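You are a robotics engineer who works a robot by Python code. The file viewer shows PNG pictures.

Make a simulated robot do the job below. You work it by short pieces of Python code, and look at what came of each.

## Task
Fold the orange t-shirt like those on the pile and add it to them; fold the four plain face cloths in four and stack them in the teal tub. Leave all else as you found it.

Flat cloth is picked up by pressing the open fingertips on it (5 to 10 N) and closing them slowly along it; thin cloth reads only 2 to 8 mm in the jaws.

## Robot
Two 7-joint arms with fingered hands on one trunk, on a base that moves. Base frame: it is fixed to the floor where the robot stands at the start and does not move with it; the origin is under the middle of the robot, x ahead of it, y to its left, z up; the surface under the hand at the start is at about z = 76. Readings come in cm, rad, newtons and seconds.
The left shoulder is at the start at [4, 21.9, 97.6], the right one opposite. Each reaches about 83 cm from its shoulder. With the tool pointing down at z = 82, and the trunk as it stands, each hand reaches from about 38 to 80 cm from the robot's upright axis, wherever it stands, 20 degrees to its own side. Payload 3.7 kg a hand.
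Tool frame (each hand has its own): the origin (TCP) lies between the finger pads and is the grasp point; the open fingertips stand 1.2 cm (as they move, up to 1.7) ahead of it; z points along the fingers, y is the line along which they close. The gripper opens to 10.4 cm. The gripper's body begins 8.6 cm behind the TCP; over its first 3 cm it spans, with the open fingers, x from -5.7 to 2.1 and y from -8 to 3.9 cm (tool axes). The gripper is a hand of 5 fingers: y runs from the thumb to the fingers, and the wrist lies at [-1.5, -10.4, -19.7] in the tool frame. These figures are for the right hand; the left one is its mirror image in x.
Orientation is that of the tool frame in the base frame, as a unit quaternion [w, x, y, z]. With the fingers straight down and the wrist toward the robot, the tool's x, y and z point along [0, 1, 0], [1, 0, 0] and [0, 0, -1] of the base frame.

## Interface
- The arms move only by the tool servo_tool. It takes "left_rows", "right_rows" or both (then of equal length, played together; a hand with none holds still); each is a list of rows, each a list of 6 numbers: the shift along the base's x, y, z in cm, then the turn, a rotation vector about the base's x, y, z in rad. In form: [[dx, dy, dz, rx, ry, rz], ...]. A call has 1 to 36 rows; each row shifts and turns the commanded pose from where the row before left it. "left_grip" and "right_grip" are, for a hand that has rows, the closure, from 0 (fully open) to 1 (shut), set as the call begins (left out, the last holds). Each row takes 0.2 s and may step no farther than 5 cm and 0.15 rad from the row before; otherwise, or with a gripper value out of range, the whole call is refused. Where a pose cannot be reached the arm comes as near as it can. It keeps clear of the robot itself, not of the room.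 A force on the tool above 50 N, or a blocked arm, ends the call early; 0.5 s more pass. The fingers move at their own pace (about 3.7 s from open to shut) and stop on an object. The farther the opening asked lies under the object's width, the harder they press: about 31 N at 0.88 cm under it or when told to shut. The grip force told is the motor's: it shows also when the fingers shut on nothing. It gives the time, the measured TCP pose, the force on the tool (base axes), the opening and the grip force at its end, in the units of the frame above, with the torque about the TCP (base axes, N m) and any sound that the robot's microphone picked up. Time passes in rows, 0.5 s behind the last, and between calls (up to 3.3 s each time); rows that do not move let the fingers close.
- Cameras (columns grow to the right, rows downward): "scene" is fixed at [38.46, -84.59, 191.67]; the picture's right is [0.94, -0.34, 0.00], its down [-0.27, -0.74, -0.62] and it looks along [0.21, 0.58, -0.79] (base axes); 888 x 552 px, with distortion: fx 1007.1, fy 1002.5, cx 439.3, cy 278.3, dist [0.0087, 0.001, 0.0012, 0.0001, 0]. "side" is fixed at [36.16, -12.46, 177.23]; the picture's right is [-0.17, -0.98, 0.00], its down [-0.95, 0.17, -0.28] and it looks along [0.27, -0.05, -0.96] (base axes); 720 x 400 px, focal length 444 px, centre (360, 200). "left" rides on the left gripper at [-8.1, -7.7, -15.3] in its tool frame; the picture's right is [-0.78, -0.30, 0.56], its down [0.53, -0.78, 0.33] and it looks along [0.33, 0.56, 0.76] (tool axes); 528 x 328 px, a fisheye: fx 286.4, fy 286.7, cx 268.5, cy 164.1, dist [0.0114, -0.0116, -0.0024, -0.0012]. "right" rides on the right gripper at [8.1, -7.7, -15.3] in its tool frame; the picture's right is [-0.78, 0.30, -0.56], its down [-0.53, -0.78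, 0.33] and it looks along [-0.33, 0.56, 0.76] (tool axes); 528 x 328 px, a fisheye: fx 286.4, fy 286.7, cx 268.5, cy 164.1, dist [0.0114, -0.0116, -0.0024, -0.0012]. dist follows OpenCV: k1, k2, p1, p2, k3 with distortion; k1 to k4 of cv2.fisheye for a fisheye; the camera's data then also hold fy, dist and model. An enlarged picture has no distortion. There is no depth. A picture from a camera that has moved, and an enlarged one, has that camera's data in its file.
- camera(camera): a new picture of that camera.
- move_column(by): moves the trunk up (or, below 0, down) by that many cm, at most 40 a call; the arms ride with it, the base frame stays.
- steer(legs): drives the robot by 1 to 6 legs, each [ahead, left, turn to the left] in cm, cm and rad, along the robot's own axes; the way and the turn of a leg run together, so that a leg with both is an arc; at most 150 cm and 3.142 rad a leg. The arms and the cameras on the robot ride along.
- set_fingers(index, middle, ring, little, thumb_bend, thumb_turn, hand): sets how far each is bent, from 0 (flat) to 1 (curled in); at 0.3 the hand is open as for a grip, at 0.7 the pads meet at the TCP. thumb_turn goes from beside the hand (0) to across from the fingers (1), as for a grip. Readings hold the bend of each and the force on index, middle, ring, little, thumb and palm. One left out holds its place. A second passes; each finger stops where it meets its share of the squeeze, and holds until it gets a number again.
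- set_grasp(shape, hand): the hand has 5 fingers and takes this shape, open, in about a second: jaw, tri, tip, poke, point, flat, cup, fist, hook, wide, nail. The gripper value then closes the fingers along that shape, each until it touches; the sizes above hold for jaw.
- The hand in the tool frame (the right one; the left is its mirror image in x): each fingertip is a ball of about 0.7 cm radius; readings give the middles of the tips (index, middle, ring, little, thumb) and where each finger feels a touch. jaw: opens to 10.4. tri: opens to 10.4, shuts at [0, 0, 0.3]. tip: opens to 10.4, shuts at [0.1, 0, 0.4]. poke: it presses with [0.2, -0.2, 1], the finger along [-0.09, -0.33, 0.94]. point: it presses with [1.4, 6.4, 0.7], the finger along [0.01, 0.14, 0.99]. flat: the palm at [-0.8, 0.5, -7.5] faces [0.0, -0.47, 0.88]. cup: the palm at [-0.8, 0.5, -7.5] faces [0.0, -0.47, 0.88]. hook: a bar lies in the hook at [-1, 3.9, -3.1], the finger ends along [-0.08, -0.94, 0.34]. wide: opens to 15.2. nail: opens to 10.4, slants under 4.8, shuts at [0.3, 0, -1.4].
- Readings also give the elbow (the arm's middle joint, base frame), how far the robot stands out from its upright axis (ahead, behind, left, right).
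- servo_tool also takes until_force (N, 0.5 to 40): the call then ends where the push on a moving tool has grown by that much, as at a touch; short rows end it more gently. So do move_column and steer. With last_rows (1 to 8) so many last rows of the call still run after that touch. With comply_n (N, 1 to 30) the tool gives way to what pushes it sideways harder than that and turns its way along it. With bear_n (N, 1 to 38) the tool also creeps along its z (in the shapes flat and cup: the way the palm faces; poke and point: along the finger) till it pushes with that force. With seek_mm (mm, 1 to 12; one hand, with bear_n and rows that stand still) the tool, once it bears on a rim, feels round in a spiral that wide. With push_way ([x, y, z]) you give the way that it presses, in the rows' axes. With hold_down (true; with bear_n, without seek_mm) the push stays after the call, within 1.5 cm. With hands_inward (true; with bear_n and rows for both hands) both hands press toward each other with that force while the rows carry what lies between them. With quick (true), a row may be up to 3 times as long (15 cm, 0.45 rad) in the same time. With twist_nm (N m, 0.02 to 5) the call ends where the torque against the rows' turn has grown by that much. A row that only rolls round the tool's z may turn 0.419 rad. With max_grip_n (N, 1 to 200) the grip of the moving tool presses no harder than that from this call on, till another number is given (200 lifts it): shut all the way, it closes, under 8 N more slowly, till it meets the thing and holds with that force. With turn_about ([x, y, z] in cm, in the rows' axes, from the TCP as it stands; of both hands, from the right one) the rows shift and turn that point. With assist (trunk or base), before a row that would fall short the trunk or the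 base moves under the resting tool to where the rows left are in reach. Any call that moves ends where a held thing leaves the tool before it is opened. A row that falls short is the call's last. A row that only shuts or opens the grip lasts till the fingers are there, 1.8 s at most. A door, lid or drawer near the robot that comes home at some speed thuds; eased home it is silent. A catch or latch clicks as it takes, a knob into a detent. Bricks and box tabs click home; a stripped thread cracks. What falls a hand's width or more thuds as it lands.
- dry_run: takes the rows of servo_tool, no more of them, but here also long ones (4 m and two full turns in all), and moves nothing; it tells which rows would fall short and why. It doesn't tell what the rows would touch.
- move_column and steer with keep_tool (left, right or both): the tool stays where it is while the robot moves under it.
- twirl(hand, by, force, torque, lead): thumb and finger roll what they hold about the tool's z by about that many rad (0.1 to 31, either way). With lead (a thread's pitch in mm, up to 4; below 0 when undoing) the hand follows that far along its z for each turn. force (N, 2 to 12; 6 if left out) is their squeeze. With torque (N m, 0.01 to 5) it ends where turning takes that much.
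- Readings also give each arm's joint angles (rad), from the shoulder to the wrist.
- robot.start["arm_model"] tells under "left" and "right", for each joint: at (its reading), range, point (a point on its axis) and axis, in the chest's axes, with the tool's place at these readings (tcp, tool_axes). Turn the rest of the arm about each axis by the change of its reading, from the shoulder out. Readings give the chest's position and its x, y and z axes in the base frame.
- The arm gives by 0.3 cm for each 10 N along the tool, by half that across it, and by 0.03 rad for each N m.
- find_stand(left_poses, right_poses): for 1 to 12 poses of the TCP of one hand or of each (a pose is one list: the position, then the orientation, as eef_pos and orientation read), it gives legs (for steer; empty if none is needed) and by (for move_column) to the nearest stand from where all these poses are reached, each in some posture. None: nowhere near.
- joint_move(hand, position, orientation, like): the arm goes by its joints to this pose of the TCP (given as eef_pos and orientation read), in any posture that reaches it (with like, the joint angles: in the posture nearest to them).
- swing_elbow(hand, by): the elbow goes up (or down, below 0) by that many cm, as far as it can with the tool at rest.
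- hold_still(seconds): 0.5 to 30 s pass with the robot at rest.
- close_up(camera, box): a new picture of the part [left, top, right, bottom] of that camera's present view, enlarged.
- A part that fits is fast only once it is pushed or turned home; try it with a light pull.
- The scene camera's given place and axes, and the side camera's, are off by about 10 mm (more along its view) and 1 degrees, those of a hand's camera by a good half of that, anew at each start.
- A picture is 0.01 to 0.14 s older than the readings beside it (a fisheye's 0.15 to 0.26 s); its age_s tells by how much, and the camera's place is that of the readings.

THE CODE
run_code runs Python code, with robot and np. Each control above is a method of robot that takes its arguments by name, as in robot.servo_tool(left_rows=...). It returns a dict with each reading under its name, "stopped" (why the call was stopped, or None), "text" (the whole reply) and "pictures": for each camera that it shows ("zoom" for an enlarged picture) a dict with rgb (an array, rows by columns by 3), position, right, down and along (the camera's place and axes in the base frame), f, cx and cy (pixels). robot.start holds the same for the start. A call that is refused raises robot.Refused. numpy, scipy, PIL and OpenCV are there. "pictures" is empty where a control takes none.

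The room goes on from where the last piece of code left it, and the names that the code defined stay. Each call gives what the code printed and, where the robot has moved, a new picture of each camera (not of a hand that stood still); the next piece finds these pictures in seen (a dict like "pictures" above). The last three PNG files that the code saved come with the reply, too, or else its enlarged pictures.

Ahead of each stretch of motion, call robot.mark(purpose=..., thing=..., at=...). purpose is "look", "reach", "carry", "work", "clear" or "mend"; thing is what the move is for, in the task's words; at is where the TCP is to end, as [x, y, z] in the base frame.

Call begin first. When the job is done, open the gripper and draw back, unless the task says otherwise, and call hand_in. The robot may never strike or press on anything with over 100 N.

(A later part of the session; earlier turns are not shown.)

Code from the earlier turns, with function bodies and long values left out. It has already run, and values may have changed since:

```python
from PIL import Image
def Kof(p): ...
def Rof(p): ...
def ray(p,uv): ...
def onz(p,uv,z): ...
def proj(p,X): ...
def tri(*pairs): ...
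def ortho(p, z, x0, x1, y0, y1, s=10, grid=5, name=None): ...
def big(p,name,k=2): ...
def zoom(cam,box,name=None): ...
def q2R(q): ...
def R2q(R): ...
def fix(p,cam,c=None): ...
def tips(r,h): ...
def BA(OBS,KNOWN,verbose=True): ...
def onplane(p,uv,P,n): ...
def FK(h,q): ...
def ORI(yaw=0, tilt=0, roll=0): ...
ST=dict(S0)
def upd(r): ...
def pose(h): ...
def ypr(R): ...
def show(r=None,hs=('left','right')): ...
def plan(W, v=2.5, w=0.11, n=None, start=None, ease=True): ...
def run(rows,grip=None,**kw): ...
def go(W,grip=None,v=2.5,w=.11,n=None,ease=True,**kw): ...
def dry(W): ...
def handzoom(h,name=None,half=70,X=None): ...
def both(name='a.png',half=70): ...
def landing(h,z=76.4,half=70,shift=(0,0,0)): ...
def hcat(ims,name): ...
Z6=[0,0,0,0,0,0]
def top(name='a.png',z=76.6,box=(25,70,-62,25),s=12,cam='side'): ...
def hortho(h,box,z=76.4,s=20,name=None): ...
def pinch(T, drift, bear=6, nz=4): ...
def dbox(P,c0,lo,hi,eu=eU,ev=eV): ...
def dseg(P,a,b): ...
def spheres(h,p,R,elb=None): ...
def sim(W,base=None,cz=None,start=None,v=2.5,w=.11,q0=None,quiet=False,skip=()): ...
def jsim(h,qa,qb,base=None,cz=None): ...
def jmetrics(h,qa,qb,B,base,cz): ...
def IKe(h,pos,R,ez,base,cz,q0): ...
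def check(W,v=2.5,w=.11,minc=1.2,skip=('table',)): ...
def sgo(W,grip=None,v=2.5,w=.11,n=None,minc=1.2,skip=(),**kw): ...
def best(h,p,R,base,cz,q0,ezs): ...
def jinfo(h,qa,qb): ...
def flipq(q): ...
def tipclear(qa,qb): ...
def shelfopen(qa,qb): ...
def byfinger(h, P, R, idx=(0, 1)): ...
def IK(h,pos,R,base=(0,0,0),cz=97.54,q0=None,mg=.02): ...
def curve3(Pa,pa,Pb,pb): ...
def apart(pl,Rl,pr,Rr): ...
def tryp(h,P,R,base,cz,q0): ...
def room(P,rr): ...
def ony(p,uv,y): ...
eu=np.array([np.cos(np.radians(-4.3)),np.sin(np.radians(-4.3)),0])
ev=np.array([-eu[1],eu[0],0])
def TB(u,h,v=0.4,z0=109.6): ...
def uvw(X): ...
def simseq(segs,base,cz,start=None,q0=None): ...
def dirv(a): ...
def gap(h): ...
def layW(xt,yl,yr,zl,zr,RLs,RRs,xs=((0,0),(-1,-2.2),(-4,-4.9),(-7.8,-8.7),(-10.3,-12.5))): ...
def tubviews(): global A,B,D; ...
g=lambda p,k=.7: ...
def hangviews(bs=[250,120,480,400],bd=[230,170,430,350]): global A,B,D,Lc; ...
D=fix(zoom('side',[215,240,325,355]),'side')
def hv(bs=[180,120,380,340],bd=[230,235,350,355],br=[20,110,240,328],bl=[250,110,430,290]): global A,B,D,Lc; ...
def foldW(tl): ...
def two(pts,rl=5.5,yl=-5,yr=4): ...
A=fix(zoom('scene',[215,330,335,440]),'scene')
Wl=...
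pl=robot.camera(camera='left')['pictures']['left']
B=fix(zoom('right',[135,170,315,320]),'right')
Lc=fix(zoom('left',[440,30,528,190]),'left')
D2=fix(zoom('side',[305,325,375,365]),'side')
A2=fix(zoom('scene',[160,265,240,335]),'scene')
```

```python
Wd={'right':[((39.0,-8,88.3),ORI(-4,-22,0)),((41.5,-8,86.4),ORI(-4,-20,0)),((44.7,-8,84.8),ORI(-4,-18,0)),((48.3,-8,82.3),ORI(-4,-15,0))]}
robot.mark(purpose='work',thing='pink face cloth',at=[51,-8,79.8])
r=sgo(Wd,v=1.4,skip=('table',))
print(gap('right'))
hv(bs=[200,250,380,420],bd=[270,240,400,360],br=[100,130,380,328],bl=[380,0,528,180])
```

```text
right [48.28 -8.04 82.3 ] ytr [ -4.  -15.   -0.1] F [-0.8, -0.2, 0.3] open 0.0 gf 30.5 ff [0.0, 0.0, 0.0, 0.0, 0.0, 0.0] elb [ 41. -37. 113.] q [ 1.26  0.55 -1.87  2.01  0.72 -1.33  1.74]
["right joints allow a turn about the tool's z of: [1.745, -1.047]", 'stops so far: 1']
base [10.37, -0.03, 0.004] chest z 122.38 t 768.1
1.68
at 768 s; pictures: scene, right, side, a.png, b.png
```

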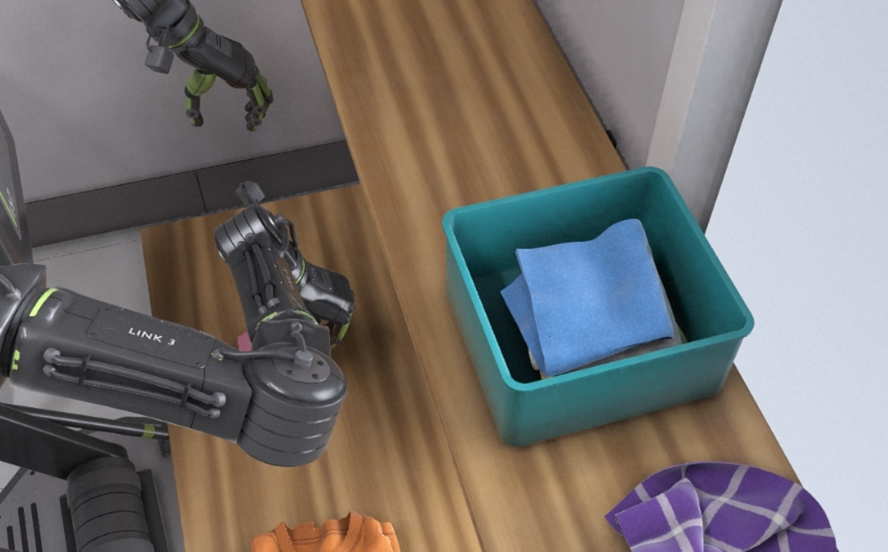

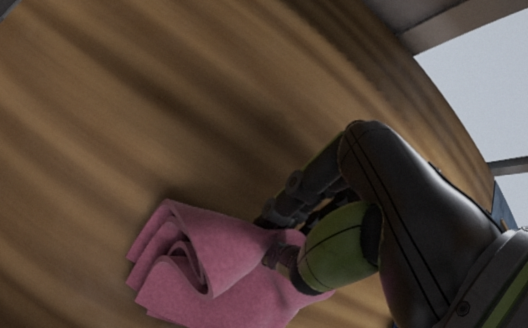

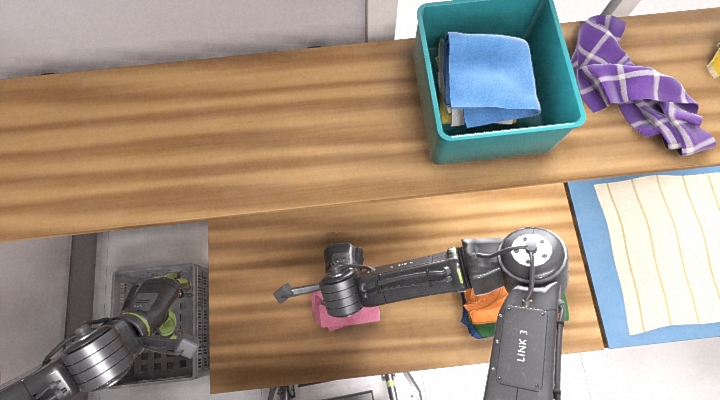

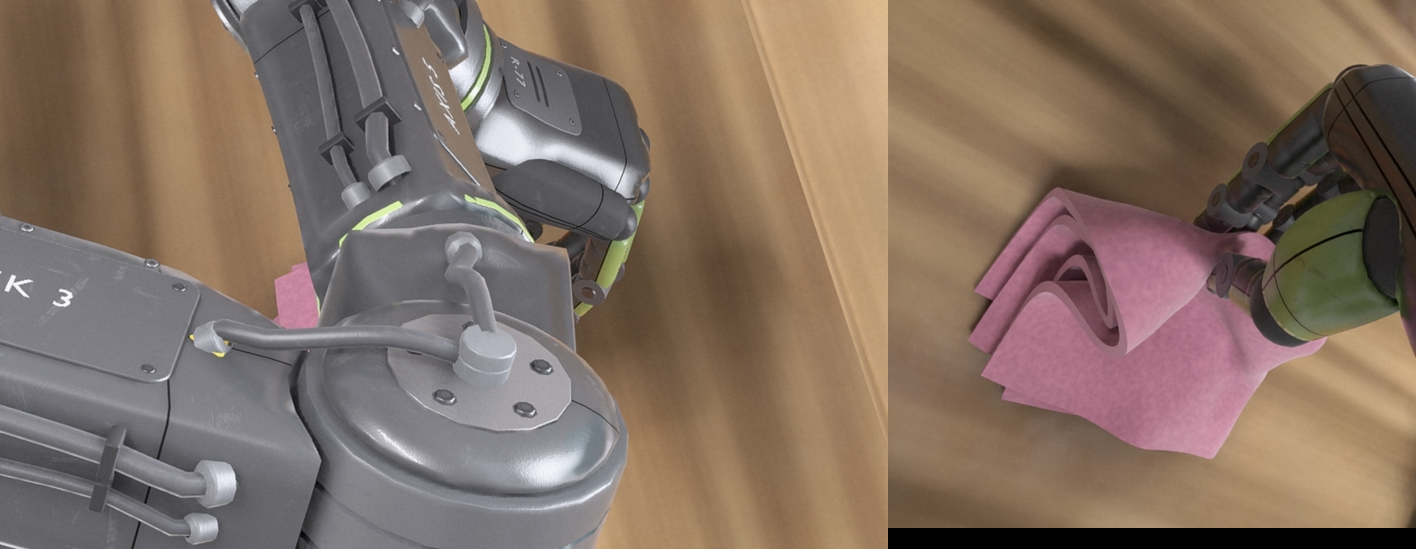

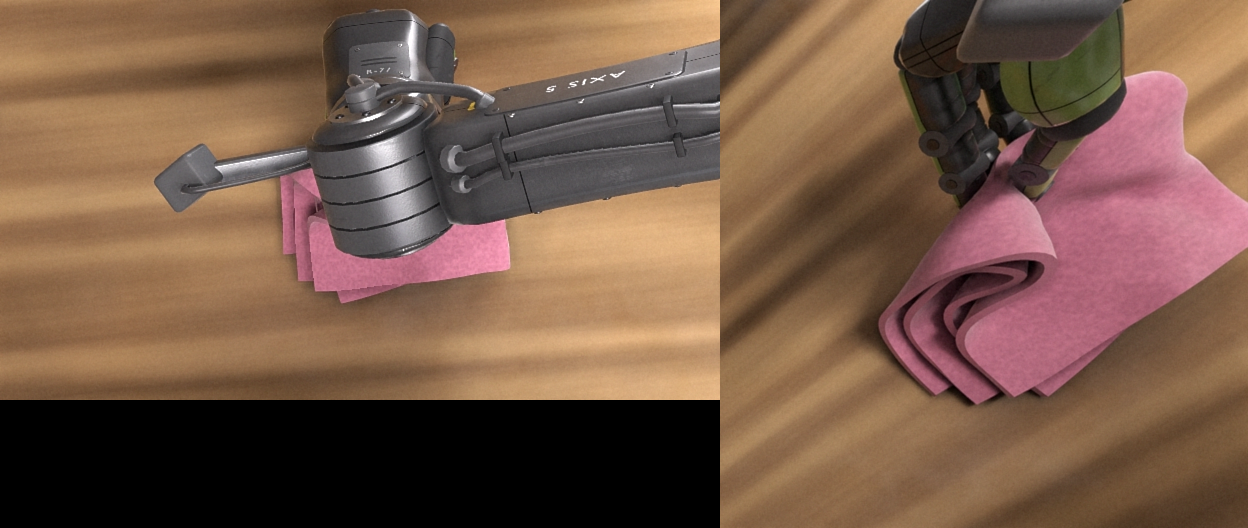

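```python
print('apex L',tri((B,(1126-888,353)),(Lc,(1056-720,260))))
print('lower bend',tri((B,(1058-888,187)),(Lc,(879-720,325))))
print('upper bend',tri((B,(1040-888,285)),(Lc,(957-720,340))))
print('right end',tri((B,(438,345)),(Lc,(445,72))))
print('c1',tri((B,(975-888,290)),(Lc,(932-720,394)),(D,(284,254))))
print('c2',tri((B,(969-888,340)),(Lc,(974-720,404)),(D,(300,281))))
print('c4 top',tri((B,(982-888,374)),(Lc,(1012-720,396)),(D,(315,291))))
print('c3',tri((B,(1002-888,400)),(Lc,(1044-720,395)),(D,(341,302))))
print('right top',tri((B,(1213-888,457)),(D,(510,268))))
print(tips(ST,'right').round(1))
for t,yw in ((-25,-20),(-32,-22),(-38,-22)):
    simseq([(str(t),{'right':[((50.5,-8,80.8),ORI(yw,t,0))]})],ST['robot x, y, heading'],ST['chest position'][2])
```

```text
apex L (array([42.86, -5.66, 83.97]), [0.0, 0.0])
lower bend (array([47.28, -1.76, 77.77]), [0.04, 0.04])
upper bend (array([43.32, -2.82, 79.22]), [0.01, 0.01])
right end (array([ 45.64, -11.47,  86.78]), [0.08, 0.08])
c1 (array([41.92, -0.82, 76.44]), [0.07, 0.1, 0.04])
c2 (array([40.03, -1.62, 76.66]), [0.06, 0.08, 0.03])
c4 top (array([39.21, -2.61, 77.75]), [0.02, 0.02, 0.01])
c3 (array([38.23, -4.04, 76.75]), [0.08, 0.08, 0.04])
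right top (array([ 38.33, -15.2 ,  77.39]), [0.08, 0.08])
[[ 47.9  -7.5  82.2]
 [ 48.3  -9.2  81.8]
 [ 48.2 -10.8  82.3]
 [ 48.6 -12.2  83.5]
 [ 46.4  -8.8  82.6]]
-25: r e0.0 j2 0.52 j4 1.78..1.95 j6 -1.32..-1.31 {} |  apart 13.7
-32: r e0.0 j2 0.52 j4 1.70..1.95 j6 -1.31..-1.28 {'shelf': 1.9} |  apart 13.7
-38: r e0.0 j2 0.52 j4 1.61..1.95 j6 -1.30..-1.26 {'shelf': 0.6} |  apart 13.8
at 768 s; pictures: none, as the robot has not moved
```

```python
Wd2={'right':[((50.0,-8,81.4),ORI(-17,-23,0)),((51.2,-8,80.3),ORI(-26,-27,0))]}
simseq([('d2',Wd2)],ST['robot x, y, heading'],ST['chest position'][2])
r=sgo(Wd2,v=1.2,w=.08,skip=('table',))
print(gap('right'),tips(ST,'right').round(1))
hv(bs=[200,250,380,420],bd=[270,240,400,360],br=[100,130,380,328],bl=[380,0,528,180])
```

```text
d2: r e0.0 j2 0.51 j4 1.72..1.96 j6 -1.32..-1.31 {} |  apart 13.6
right [51.3  -7.96 80.28] ytr [-26.3 -26.7  -0.2] F [-1.2, -0.6, -0.6] open 0.0 gf 30.4 ff [0.0, 0.0, 0.0, 0.0, 0.0, 0.0] elb [ 41. -36. 112.] q [ 1.2   0.51 -1.74  1.74  0.99 -1.33  1.82]
["right joints allow a turn about the tool's z of: [2.094, -1.047]", 'stops so far: 1']
base [10.37, -0.03, 0.004] chest z 122.4 t 769.9
1.56 [[ 51.1  -7.3  80.4]
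 [ 50.8  -9.   79.8]
 [ 50.1 -10.5  80.2]
 [ 50.2 -12.1  81.3]
 [ 49.3  -8.2  80.8]]
at 770 s; pictures: scene, right, side, a.png, b.png
```

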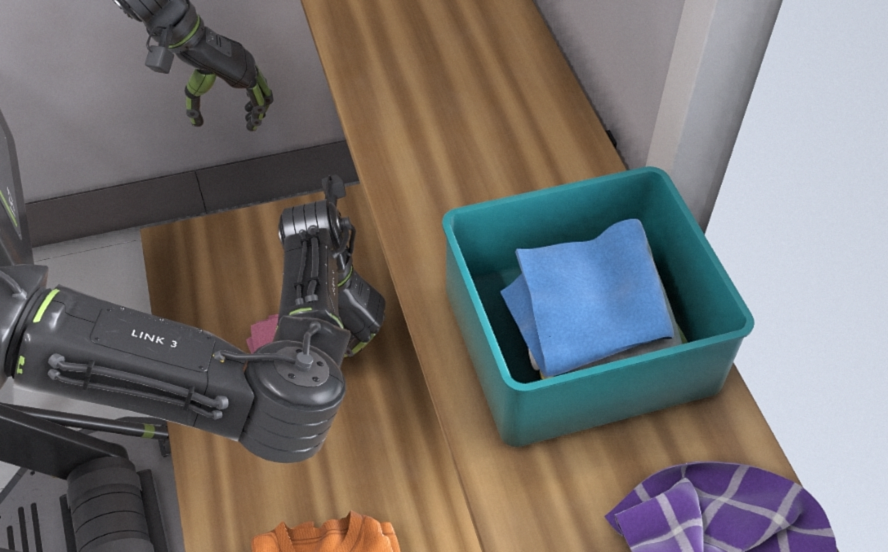

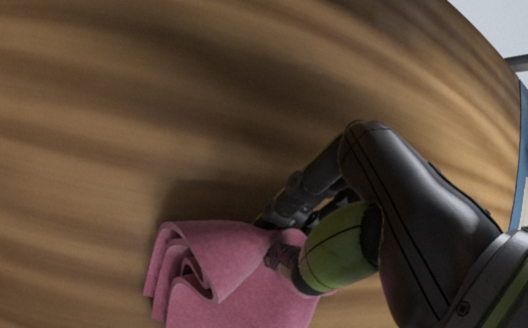

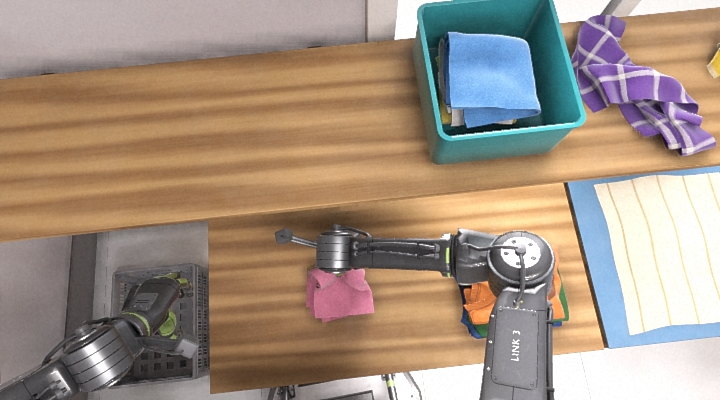

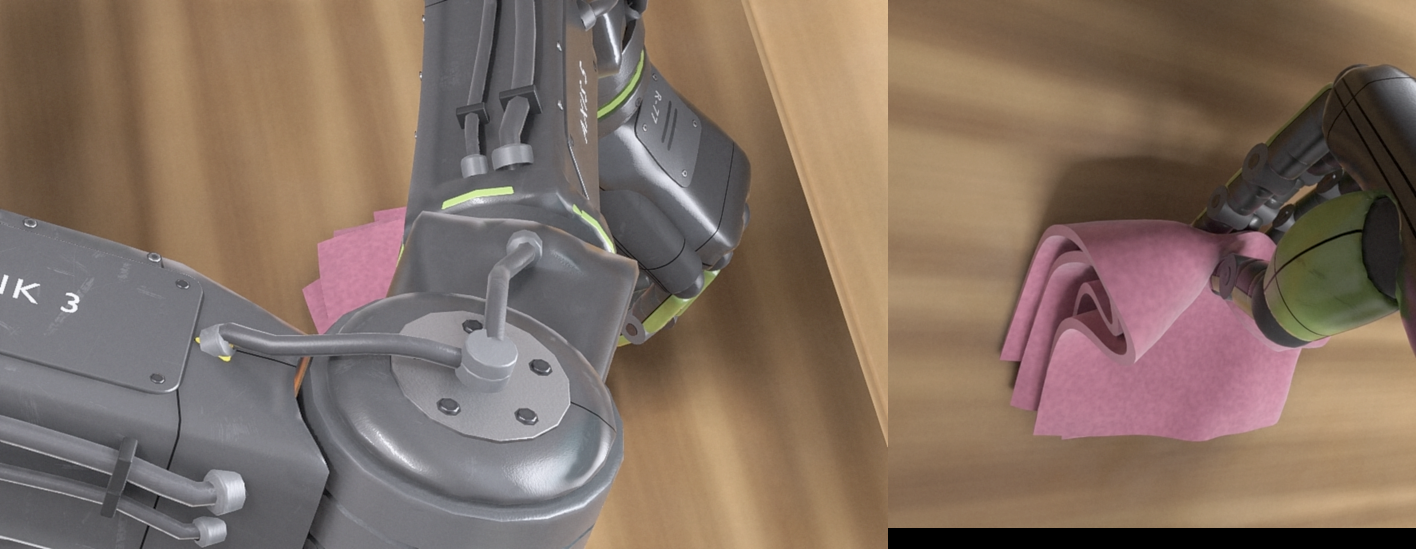

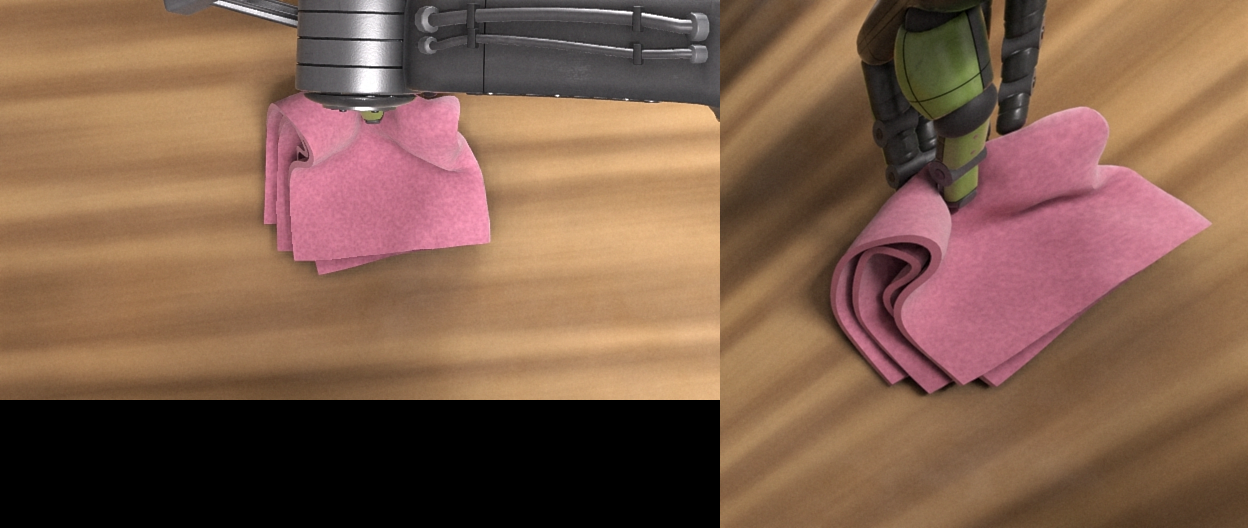

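```python
Wo={'right':[((52.4,-8.2,79.9),ORI(-21,-21,0)),((54.3,-8.3,79.7),ORI(-14,-13,0))]}
simseq([('o',Wo)],ST['robot x, y, heading'],ST['chest position'][2])
robot.mark(purpose='clear',thing='pink face cloth',at=[54.3,-8.3,79.7])
r=sgo(Wo,grip=.56,n=9,skip=('table',),ease=False)
print(gap('right'),tips(ST,'right').round(1))
hv(bs=[200,250,380,420],bd=[270,240,400,360],br=[100,130,380,328],bl=[380,0,528,180])
```

```text
o: r e0.0 j2 0.48 j4 1.73..1.75 j6 -1.32..-1.28 {} |  apart 14.4
right [54.21 -8.29 79.71] ytr [-13.6 -13.3   0.2] F [-0.4, -0.2, 0.1] open 4.62 gf 0.2 ff [0.0, 0.1, 0.1, 0.0, 0.0, 0.1] elb [ 42. -35. 112.] q [ 1.23  0.48 -1.84  1.77  0.73 -1.28  1.78]
["right joints allow a turn about the tool's z of: [2.094, -1.047]", 'stops so far: 1']
base [10.37, -0.03, 0.004] chest z 122.33 t 772.5
6.08 [[ 57.2  -8.4  78.6]
 [ 56.7 -10.1  78.6]
 [ 56.5 -11.6  79. ]
 [ 56.6 -13.2  80.1]
 [ 51.3  -7.6  80.1]]
at 772 s; pictures: scene, right, side, a.png, b.png
```

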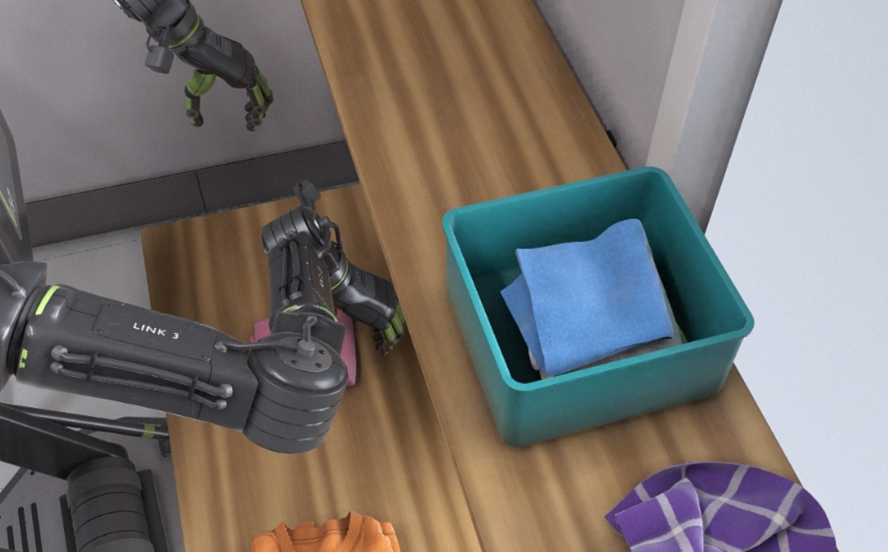

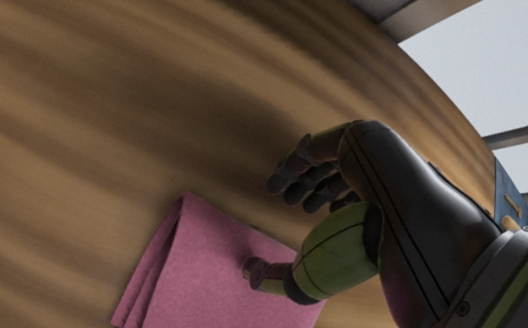

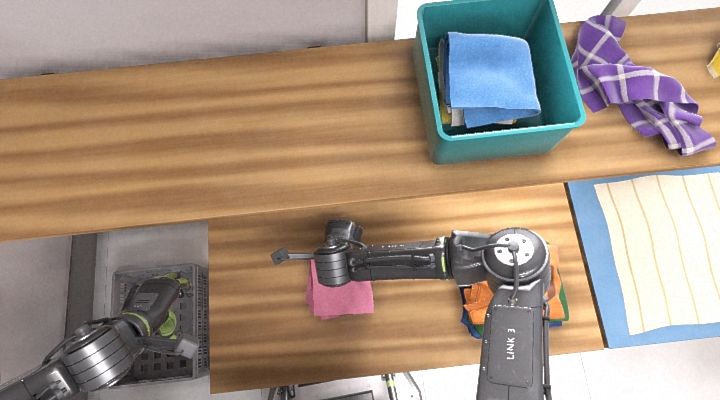

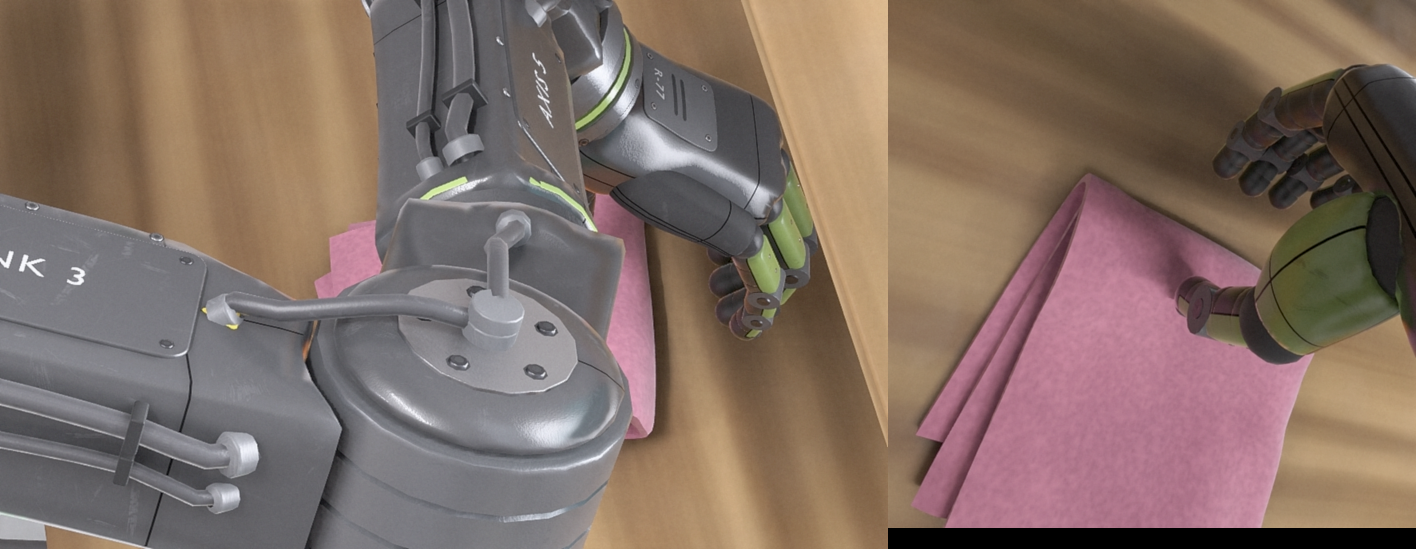

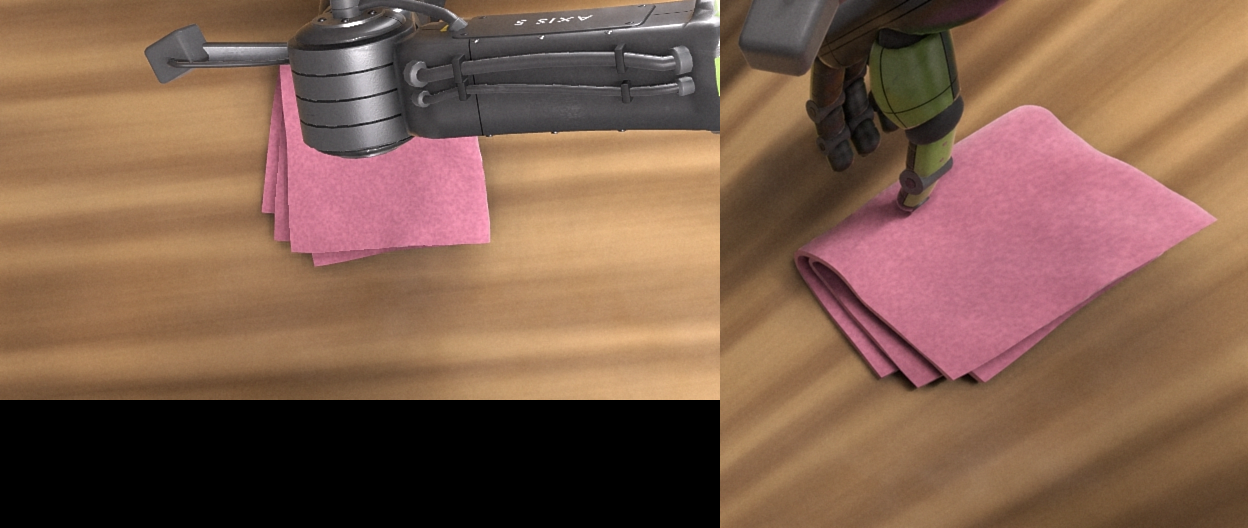

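```python
c1=tri((B,(917-888,434)),(Lc,(878-720,378)),(D,(263,212)));print('c1',c1)
c2=tri((B,(912-888,508)),(Lc,(914-720,387)),(D,(275,240)));print('c2',c2)
c4=tri((Lc,(950-720,378)),(D,(291,251)));print('c4',c4)
c3=tri((Lc,(984-720,382)),(D,(315,266)));print('c3',c3)
print('right top',tri((Lc,(1216-720,220)),(D,(490,242))))
print('fold L',tri((B,(1088-888,174)),(Lc,(794-720,258))))
print('fold R',tri((Lc,(1030-720,105)),(A,(648,425))),onz(A,(652,430),77.8))
a=hortho('left',(36,60,-22,6),z=77.8,s=22,name='a.png')
a=hortho('right',(36,60,-22,6),z=77.8,s=22,name='b.png')
Image.fromarray(g(zoom('left',[440,10,528,100]),.7)).save('c.png')
```

```text
c1 (array([44.79,  0.22, 76.49]), [0.1, 0.14, 0.1])
c2 (array([42.86, -0.38, 77.13]), [0.1, 0.16, 0.08])
c4 (array([41.97, -1.48, 77.98]), [0.04, 0.04])
c3 (array([40.75, -2.77, 76.89]), [0.01, 0.01])
right top (array([ 40.23, -14.25,  77.97]), [0.01, 0.01])
fold L (array([55.24, -2.65, 76.99]), [0.07, 0.07])
fold R (array([ 51.59, -15.7 ,  78.5 ]), [0.22, 0.22]) [[ 51.97431329 -15.49220143  77.8       ]]
at 772 s; pictures: a.png, b.png, c.png
```

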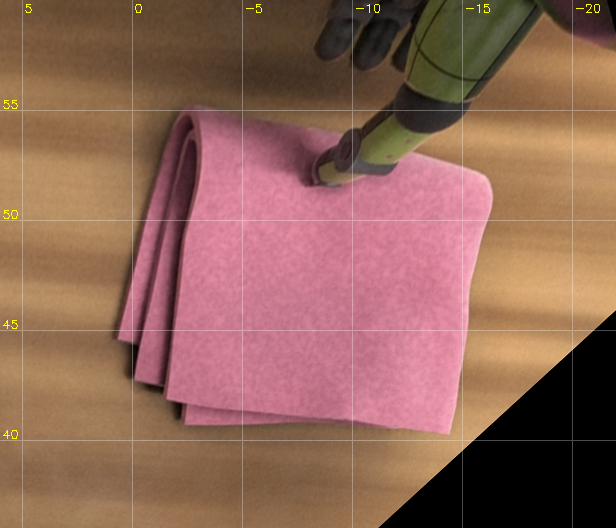

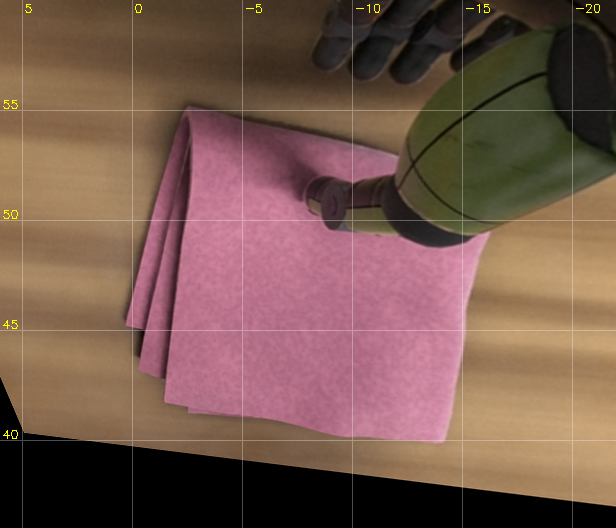

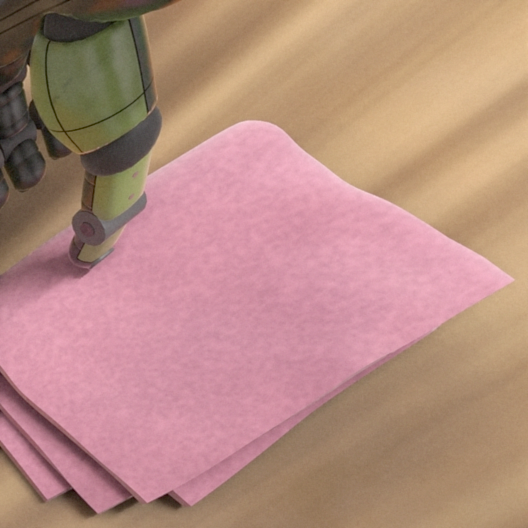

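```python
Wp={'right':[((53.2,-8,80.3),ORI(-14,-12,0)),((51.9,-7.6,79.7),ORI(-14,-11,0)),((51.8,-7.6,78.3),ORI(-14,-11,0))]}
robot.mark(purpose='reach',thing='pink face cloth',at=[51.8,-7.6,77.8])
r=sgo(Wp,grip=.42,n=6,skip=('table',))
r=upd(robot.servo_tool(right_rows=[Z6]*6,bear_n=6));show(r,['right'])
print(ST['right_torque'],tips(ST,'right').round(2))
hv(bs=[200,250,380,420],bd=[270,240,400,360],br=[100,130,380,328],bl=[380,0,528,180])
```

```text
right [51.79 -7.63 78.29] ytr [-14.2 -11.3  -0.1] F [-0.1, -0.3, 0.1] open 5.89 gf 0.0 ff [0.0, 0.1, 0.0, 0.0, 0.0, 0.0] elb [ 42. -34. 111.] q [ 1.19  0.46 -1.89  1.82  0.63 -1.33  1.89]
["right joints allow a turn about the tool's z of: [1.745, -1.222]", 'stops so far: 1']
base [10.37, -0.03, 0.004] chest z 122.3 t 774.0
right [51.77 -7.55 77.64] ytr [-14.2 -10.5   0. ] F [-2.0, -3.1, 9.8] open 5.96 gf 0.0 ff [8.6, 0.0, 0.1, 0.0, 0.0, 0.0] elb [ 41. -34. 110.] q [ 1.17  0.46 -1.89  1.81  0.61 -1.32  1.9 ]
["right joints allow a turn about the tool's z of: [1.745, -1.222]", 'stops so far: 1']
base [10.37, -0.03, 0.003] chest z 122.29 t 775.9
[0.04, -0.29, -0.07] [[ 55.24  -7.82  76.57]
 [ 54.93  -9.49  76.55]
 [ 54.68 -11.04  76.97]
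 [ 54.74 -12.74  78.01]
 [ 48.15  -6.56  78.02]]
at 776 s; pictures: scene, right, side, a.png, b.png
```

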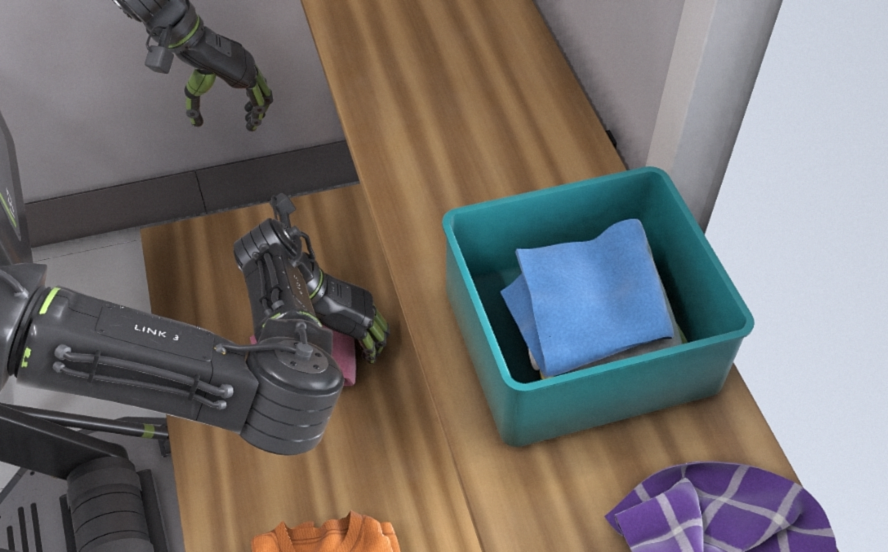

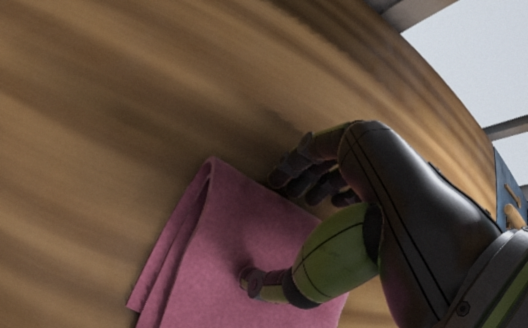

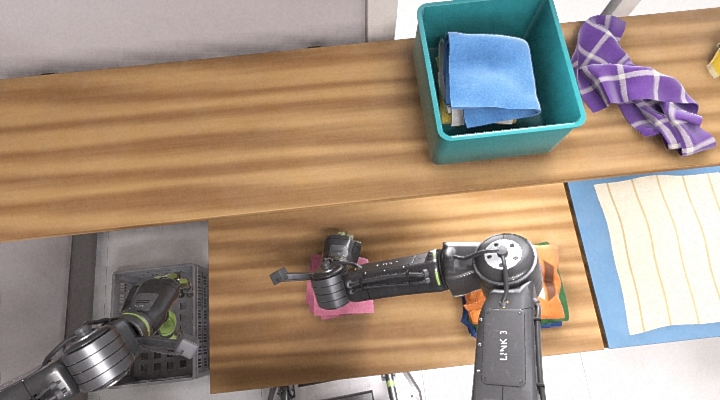

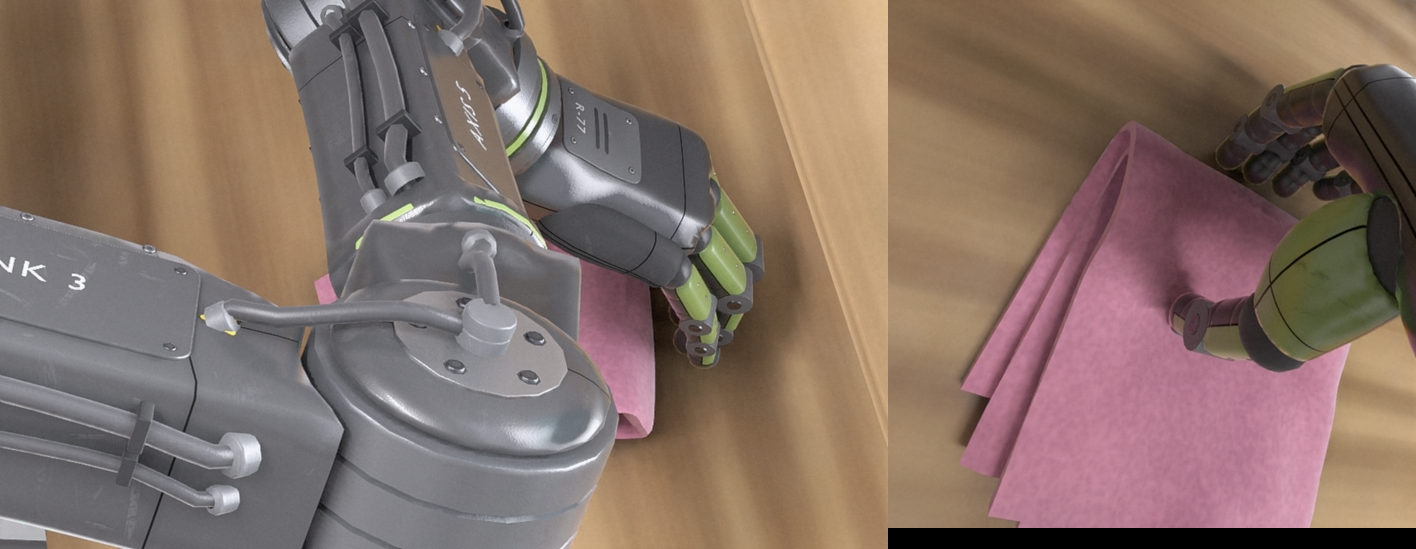

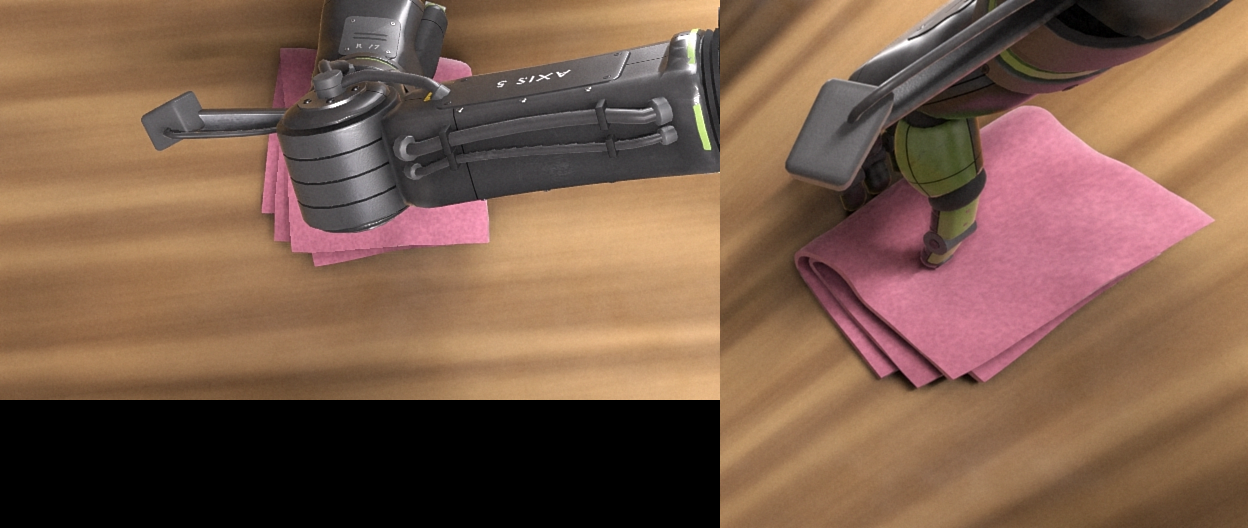

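```python
r=upd(robot.servo_tool(right_rows=[Z6]*12,right_grip=1,bear_n=6));show(r,['right'])
print(gap('right'),ST['right_torque'],tips(ST,'right').round(2))
hv(bs=[200,250,380,420],bd=[270,240,400,360],br=[100,130,380,328],bl=[380,0,528,180])
```

```text
right [51.56 -7.44 77.48] ytr [-14.  -11.3  -0.1] F [-1.8, 0.1, 5.7] open 0.0 gf 30.6 ff [0.0, 0.0, 0.1, 0.0, 0.0, 0.0] elb [ 41. -34. 110.] q [ 1.17  0.46 -1.89  1.8   0.61 -1.32  1.89]
["right joints allow a turn about the tool's z of: [1.745, -1.222]", 'stops so far: 1']
base [10.37, -0.03, 0.004] chest z 122.28 t 781.1
2.15 [0.08, 0.09, 0.01] [[ 51.52  -6.82  77.14]
 [ 51.15  -8.43  77.05]
 [ 50.91 -10.06  77.51]
 [ 50.92 -11.72  78.58]
 [ 49.37  -6.91  77.62]]
at 781 s; pictures: scene, right, side, a.png, b.png
```

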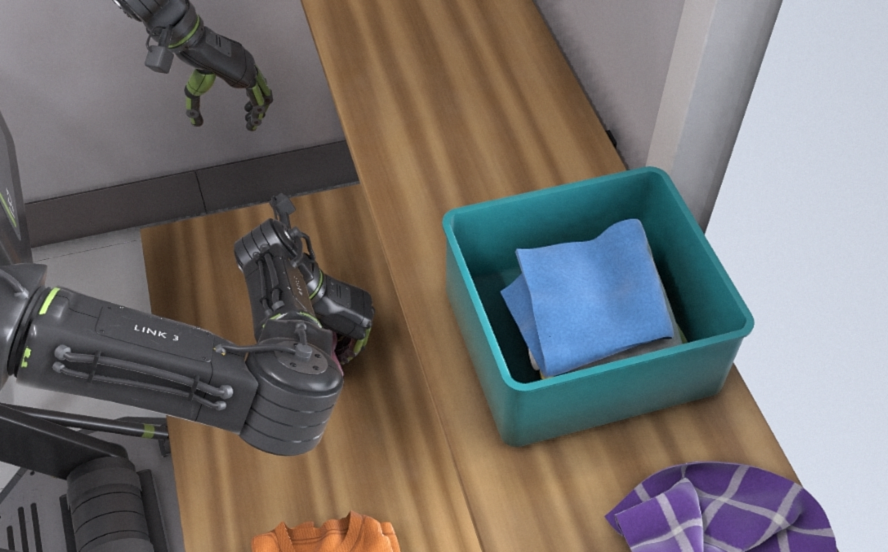

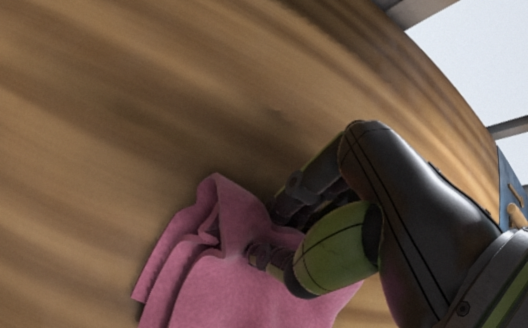

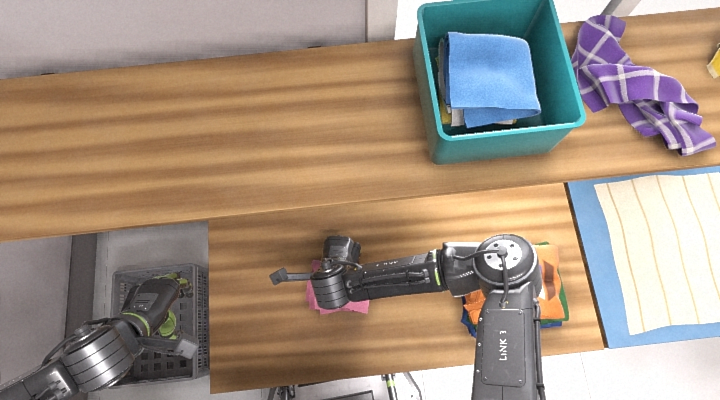

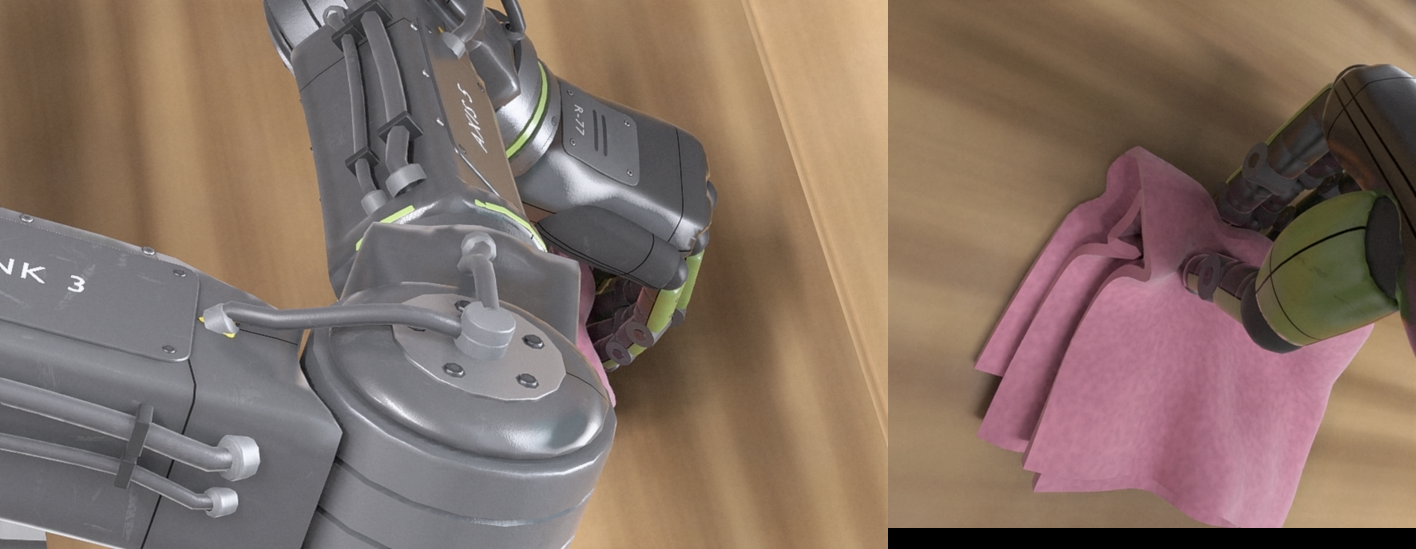

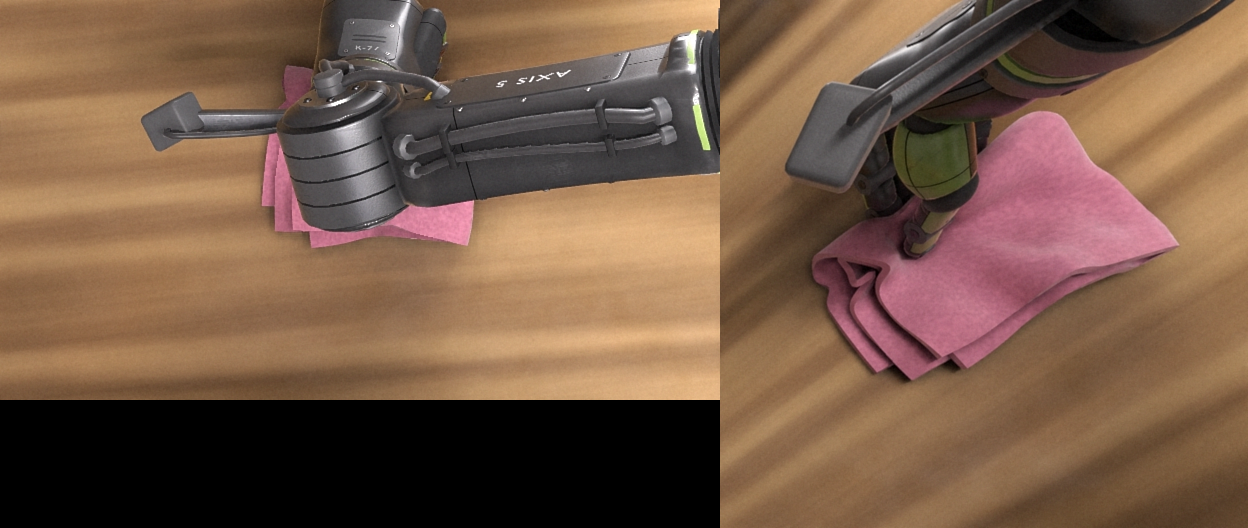

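```python
Wl2={'right':[((50.8,-7.6,81),ORI(-13,-12,0)),((48.5,-9,87),ORI(-10,-13,0)),((48,-12.5,96),ORI(-5,-14,0))]}
Wc={'right':[((48.7,-17,106),ORI(-2,-14,0)),((49.2,-23,119),ORI(1,-14,0)),((53,-31,131.5),ORI(1,-14,0)),(TB(-8.5,24,1.1),ORI(1,-14,0)),(TB(-3.2,22,1.1),ORI(1,-12,0))]}
simseq([('l',Wl2),('c',Wc)],ST['robot x, y, heading'],ST['chest position'][2])
robot.mark(purpose='carry',thing='pink face cloth',at=TB(4.4,10.2,1.1).round(1).tolist())
r=sgo(Wl2,skip=('table',))
print(gap('right'),tips(ST,'right').round(2),eu,ev)
hv(bs=[230,250,420,440],bd=[270,230,420,360],br=[100,130,380,328],bl=[380,0,528,180])
```

```text
l: r e0.0 j2 0.47 j4 1.84..2.26 j6 -1.48..-1.33 {} |  apart 10.8
c: r e0.0 j2 0.67 j4 0.82..2.28 j6 -1.96..-1.49 {'shelf': 2.0} |  apart 12.7
right [ 48.14 -12.68  95.85] ytr [ -4.9 -13.6   0.3] F [-0.6, -0.4, -0.4] open 0.0 gf 31.2 ff [0.0, 0.0, 0.1, 0.0, 0.1, 0.0] elb [ 39. -43. 121.] q [ 1.5   0.77 -1.7   2.27  1.   -1.48  1.64]
["right joints allow a turn about the tool's z of: [1.571, -4.189]", 'stops so far: 1']
base [10.37, -0.03, 0.004] chest z 122.93 t 783.5
2.08 [[ 48.14 -12.1   95.56]
 [ 47.87 -13.72  95.42]
 [ 47.91 -15.37  95.86]
 [ 48.22 -17.02  96.9 ]
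 [ 46.02 -12.41  95.97]] [ 0.99718513 -0.07497873  0.        ] [0.07497873 0.99718513 0.        ]
at 784 s; pictures: scene, right, side, a.png, b.png
```

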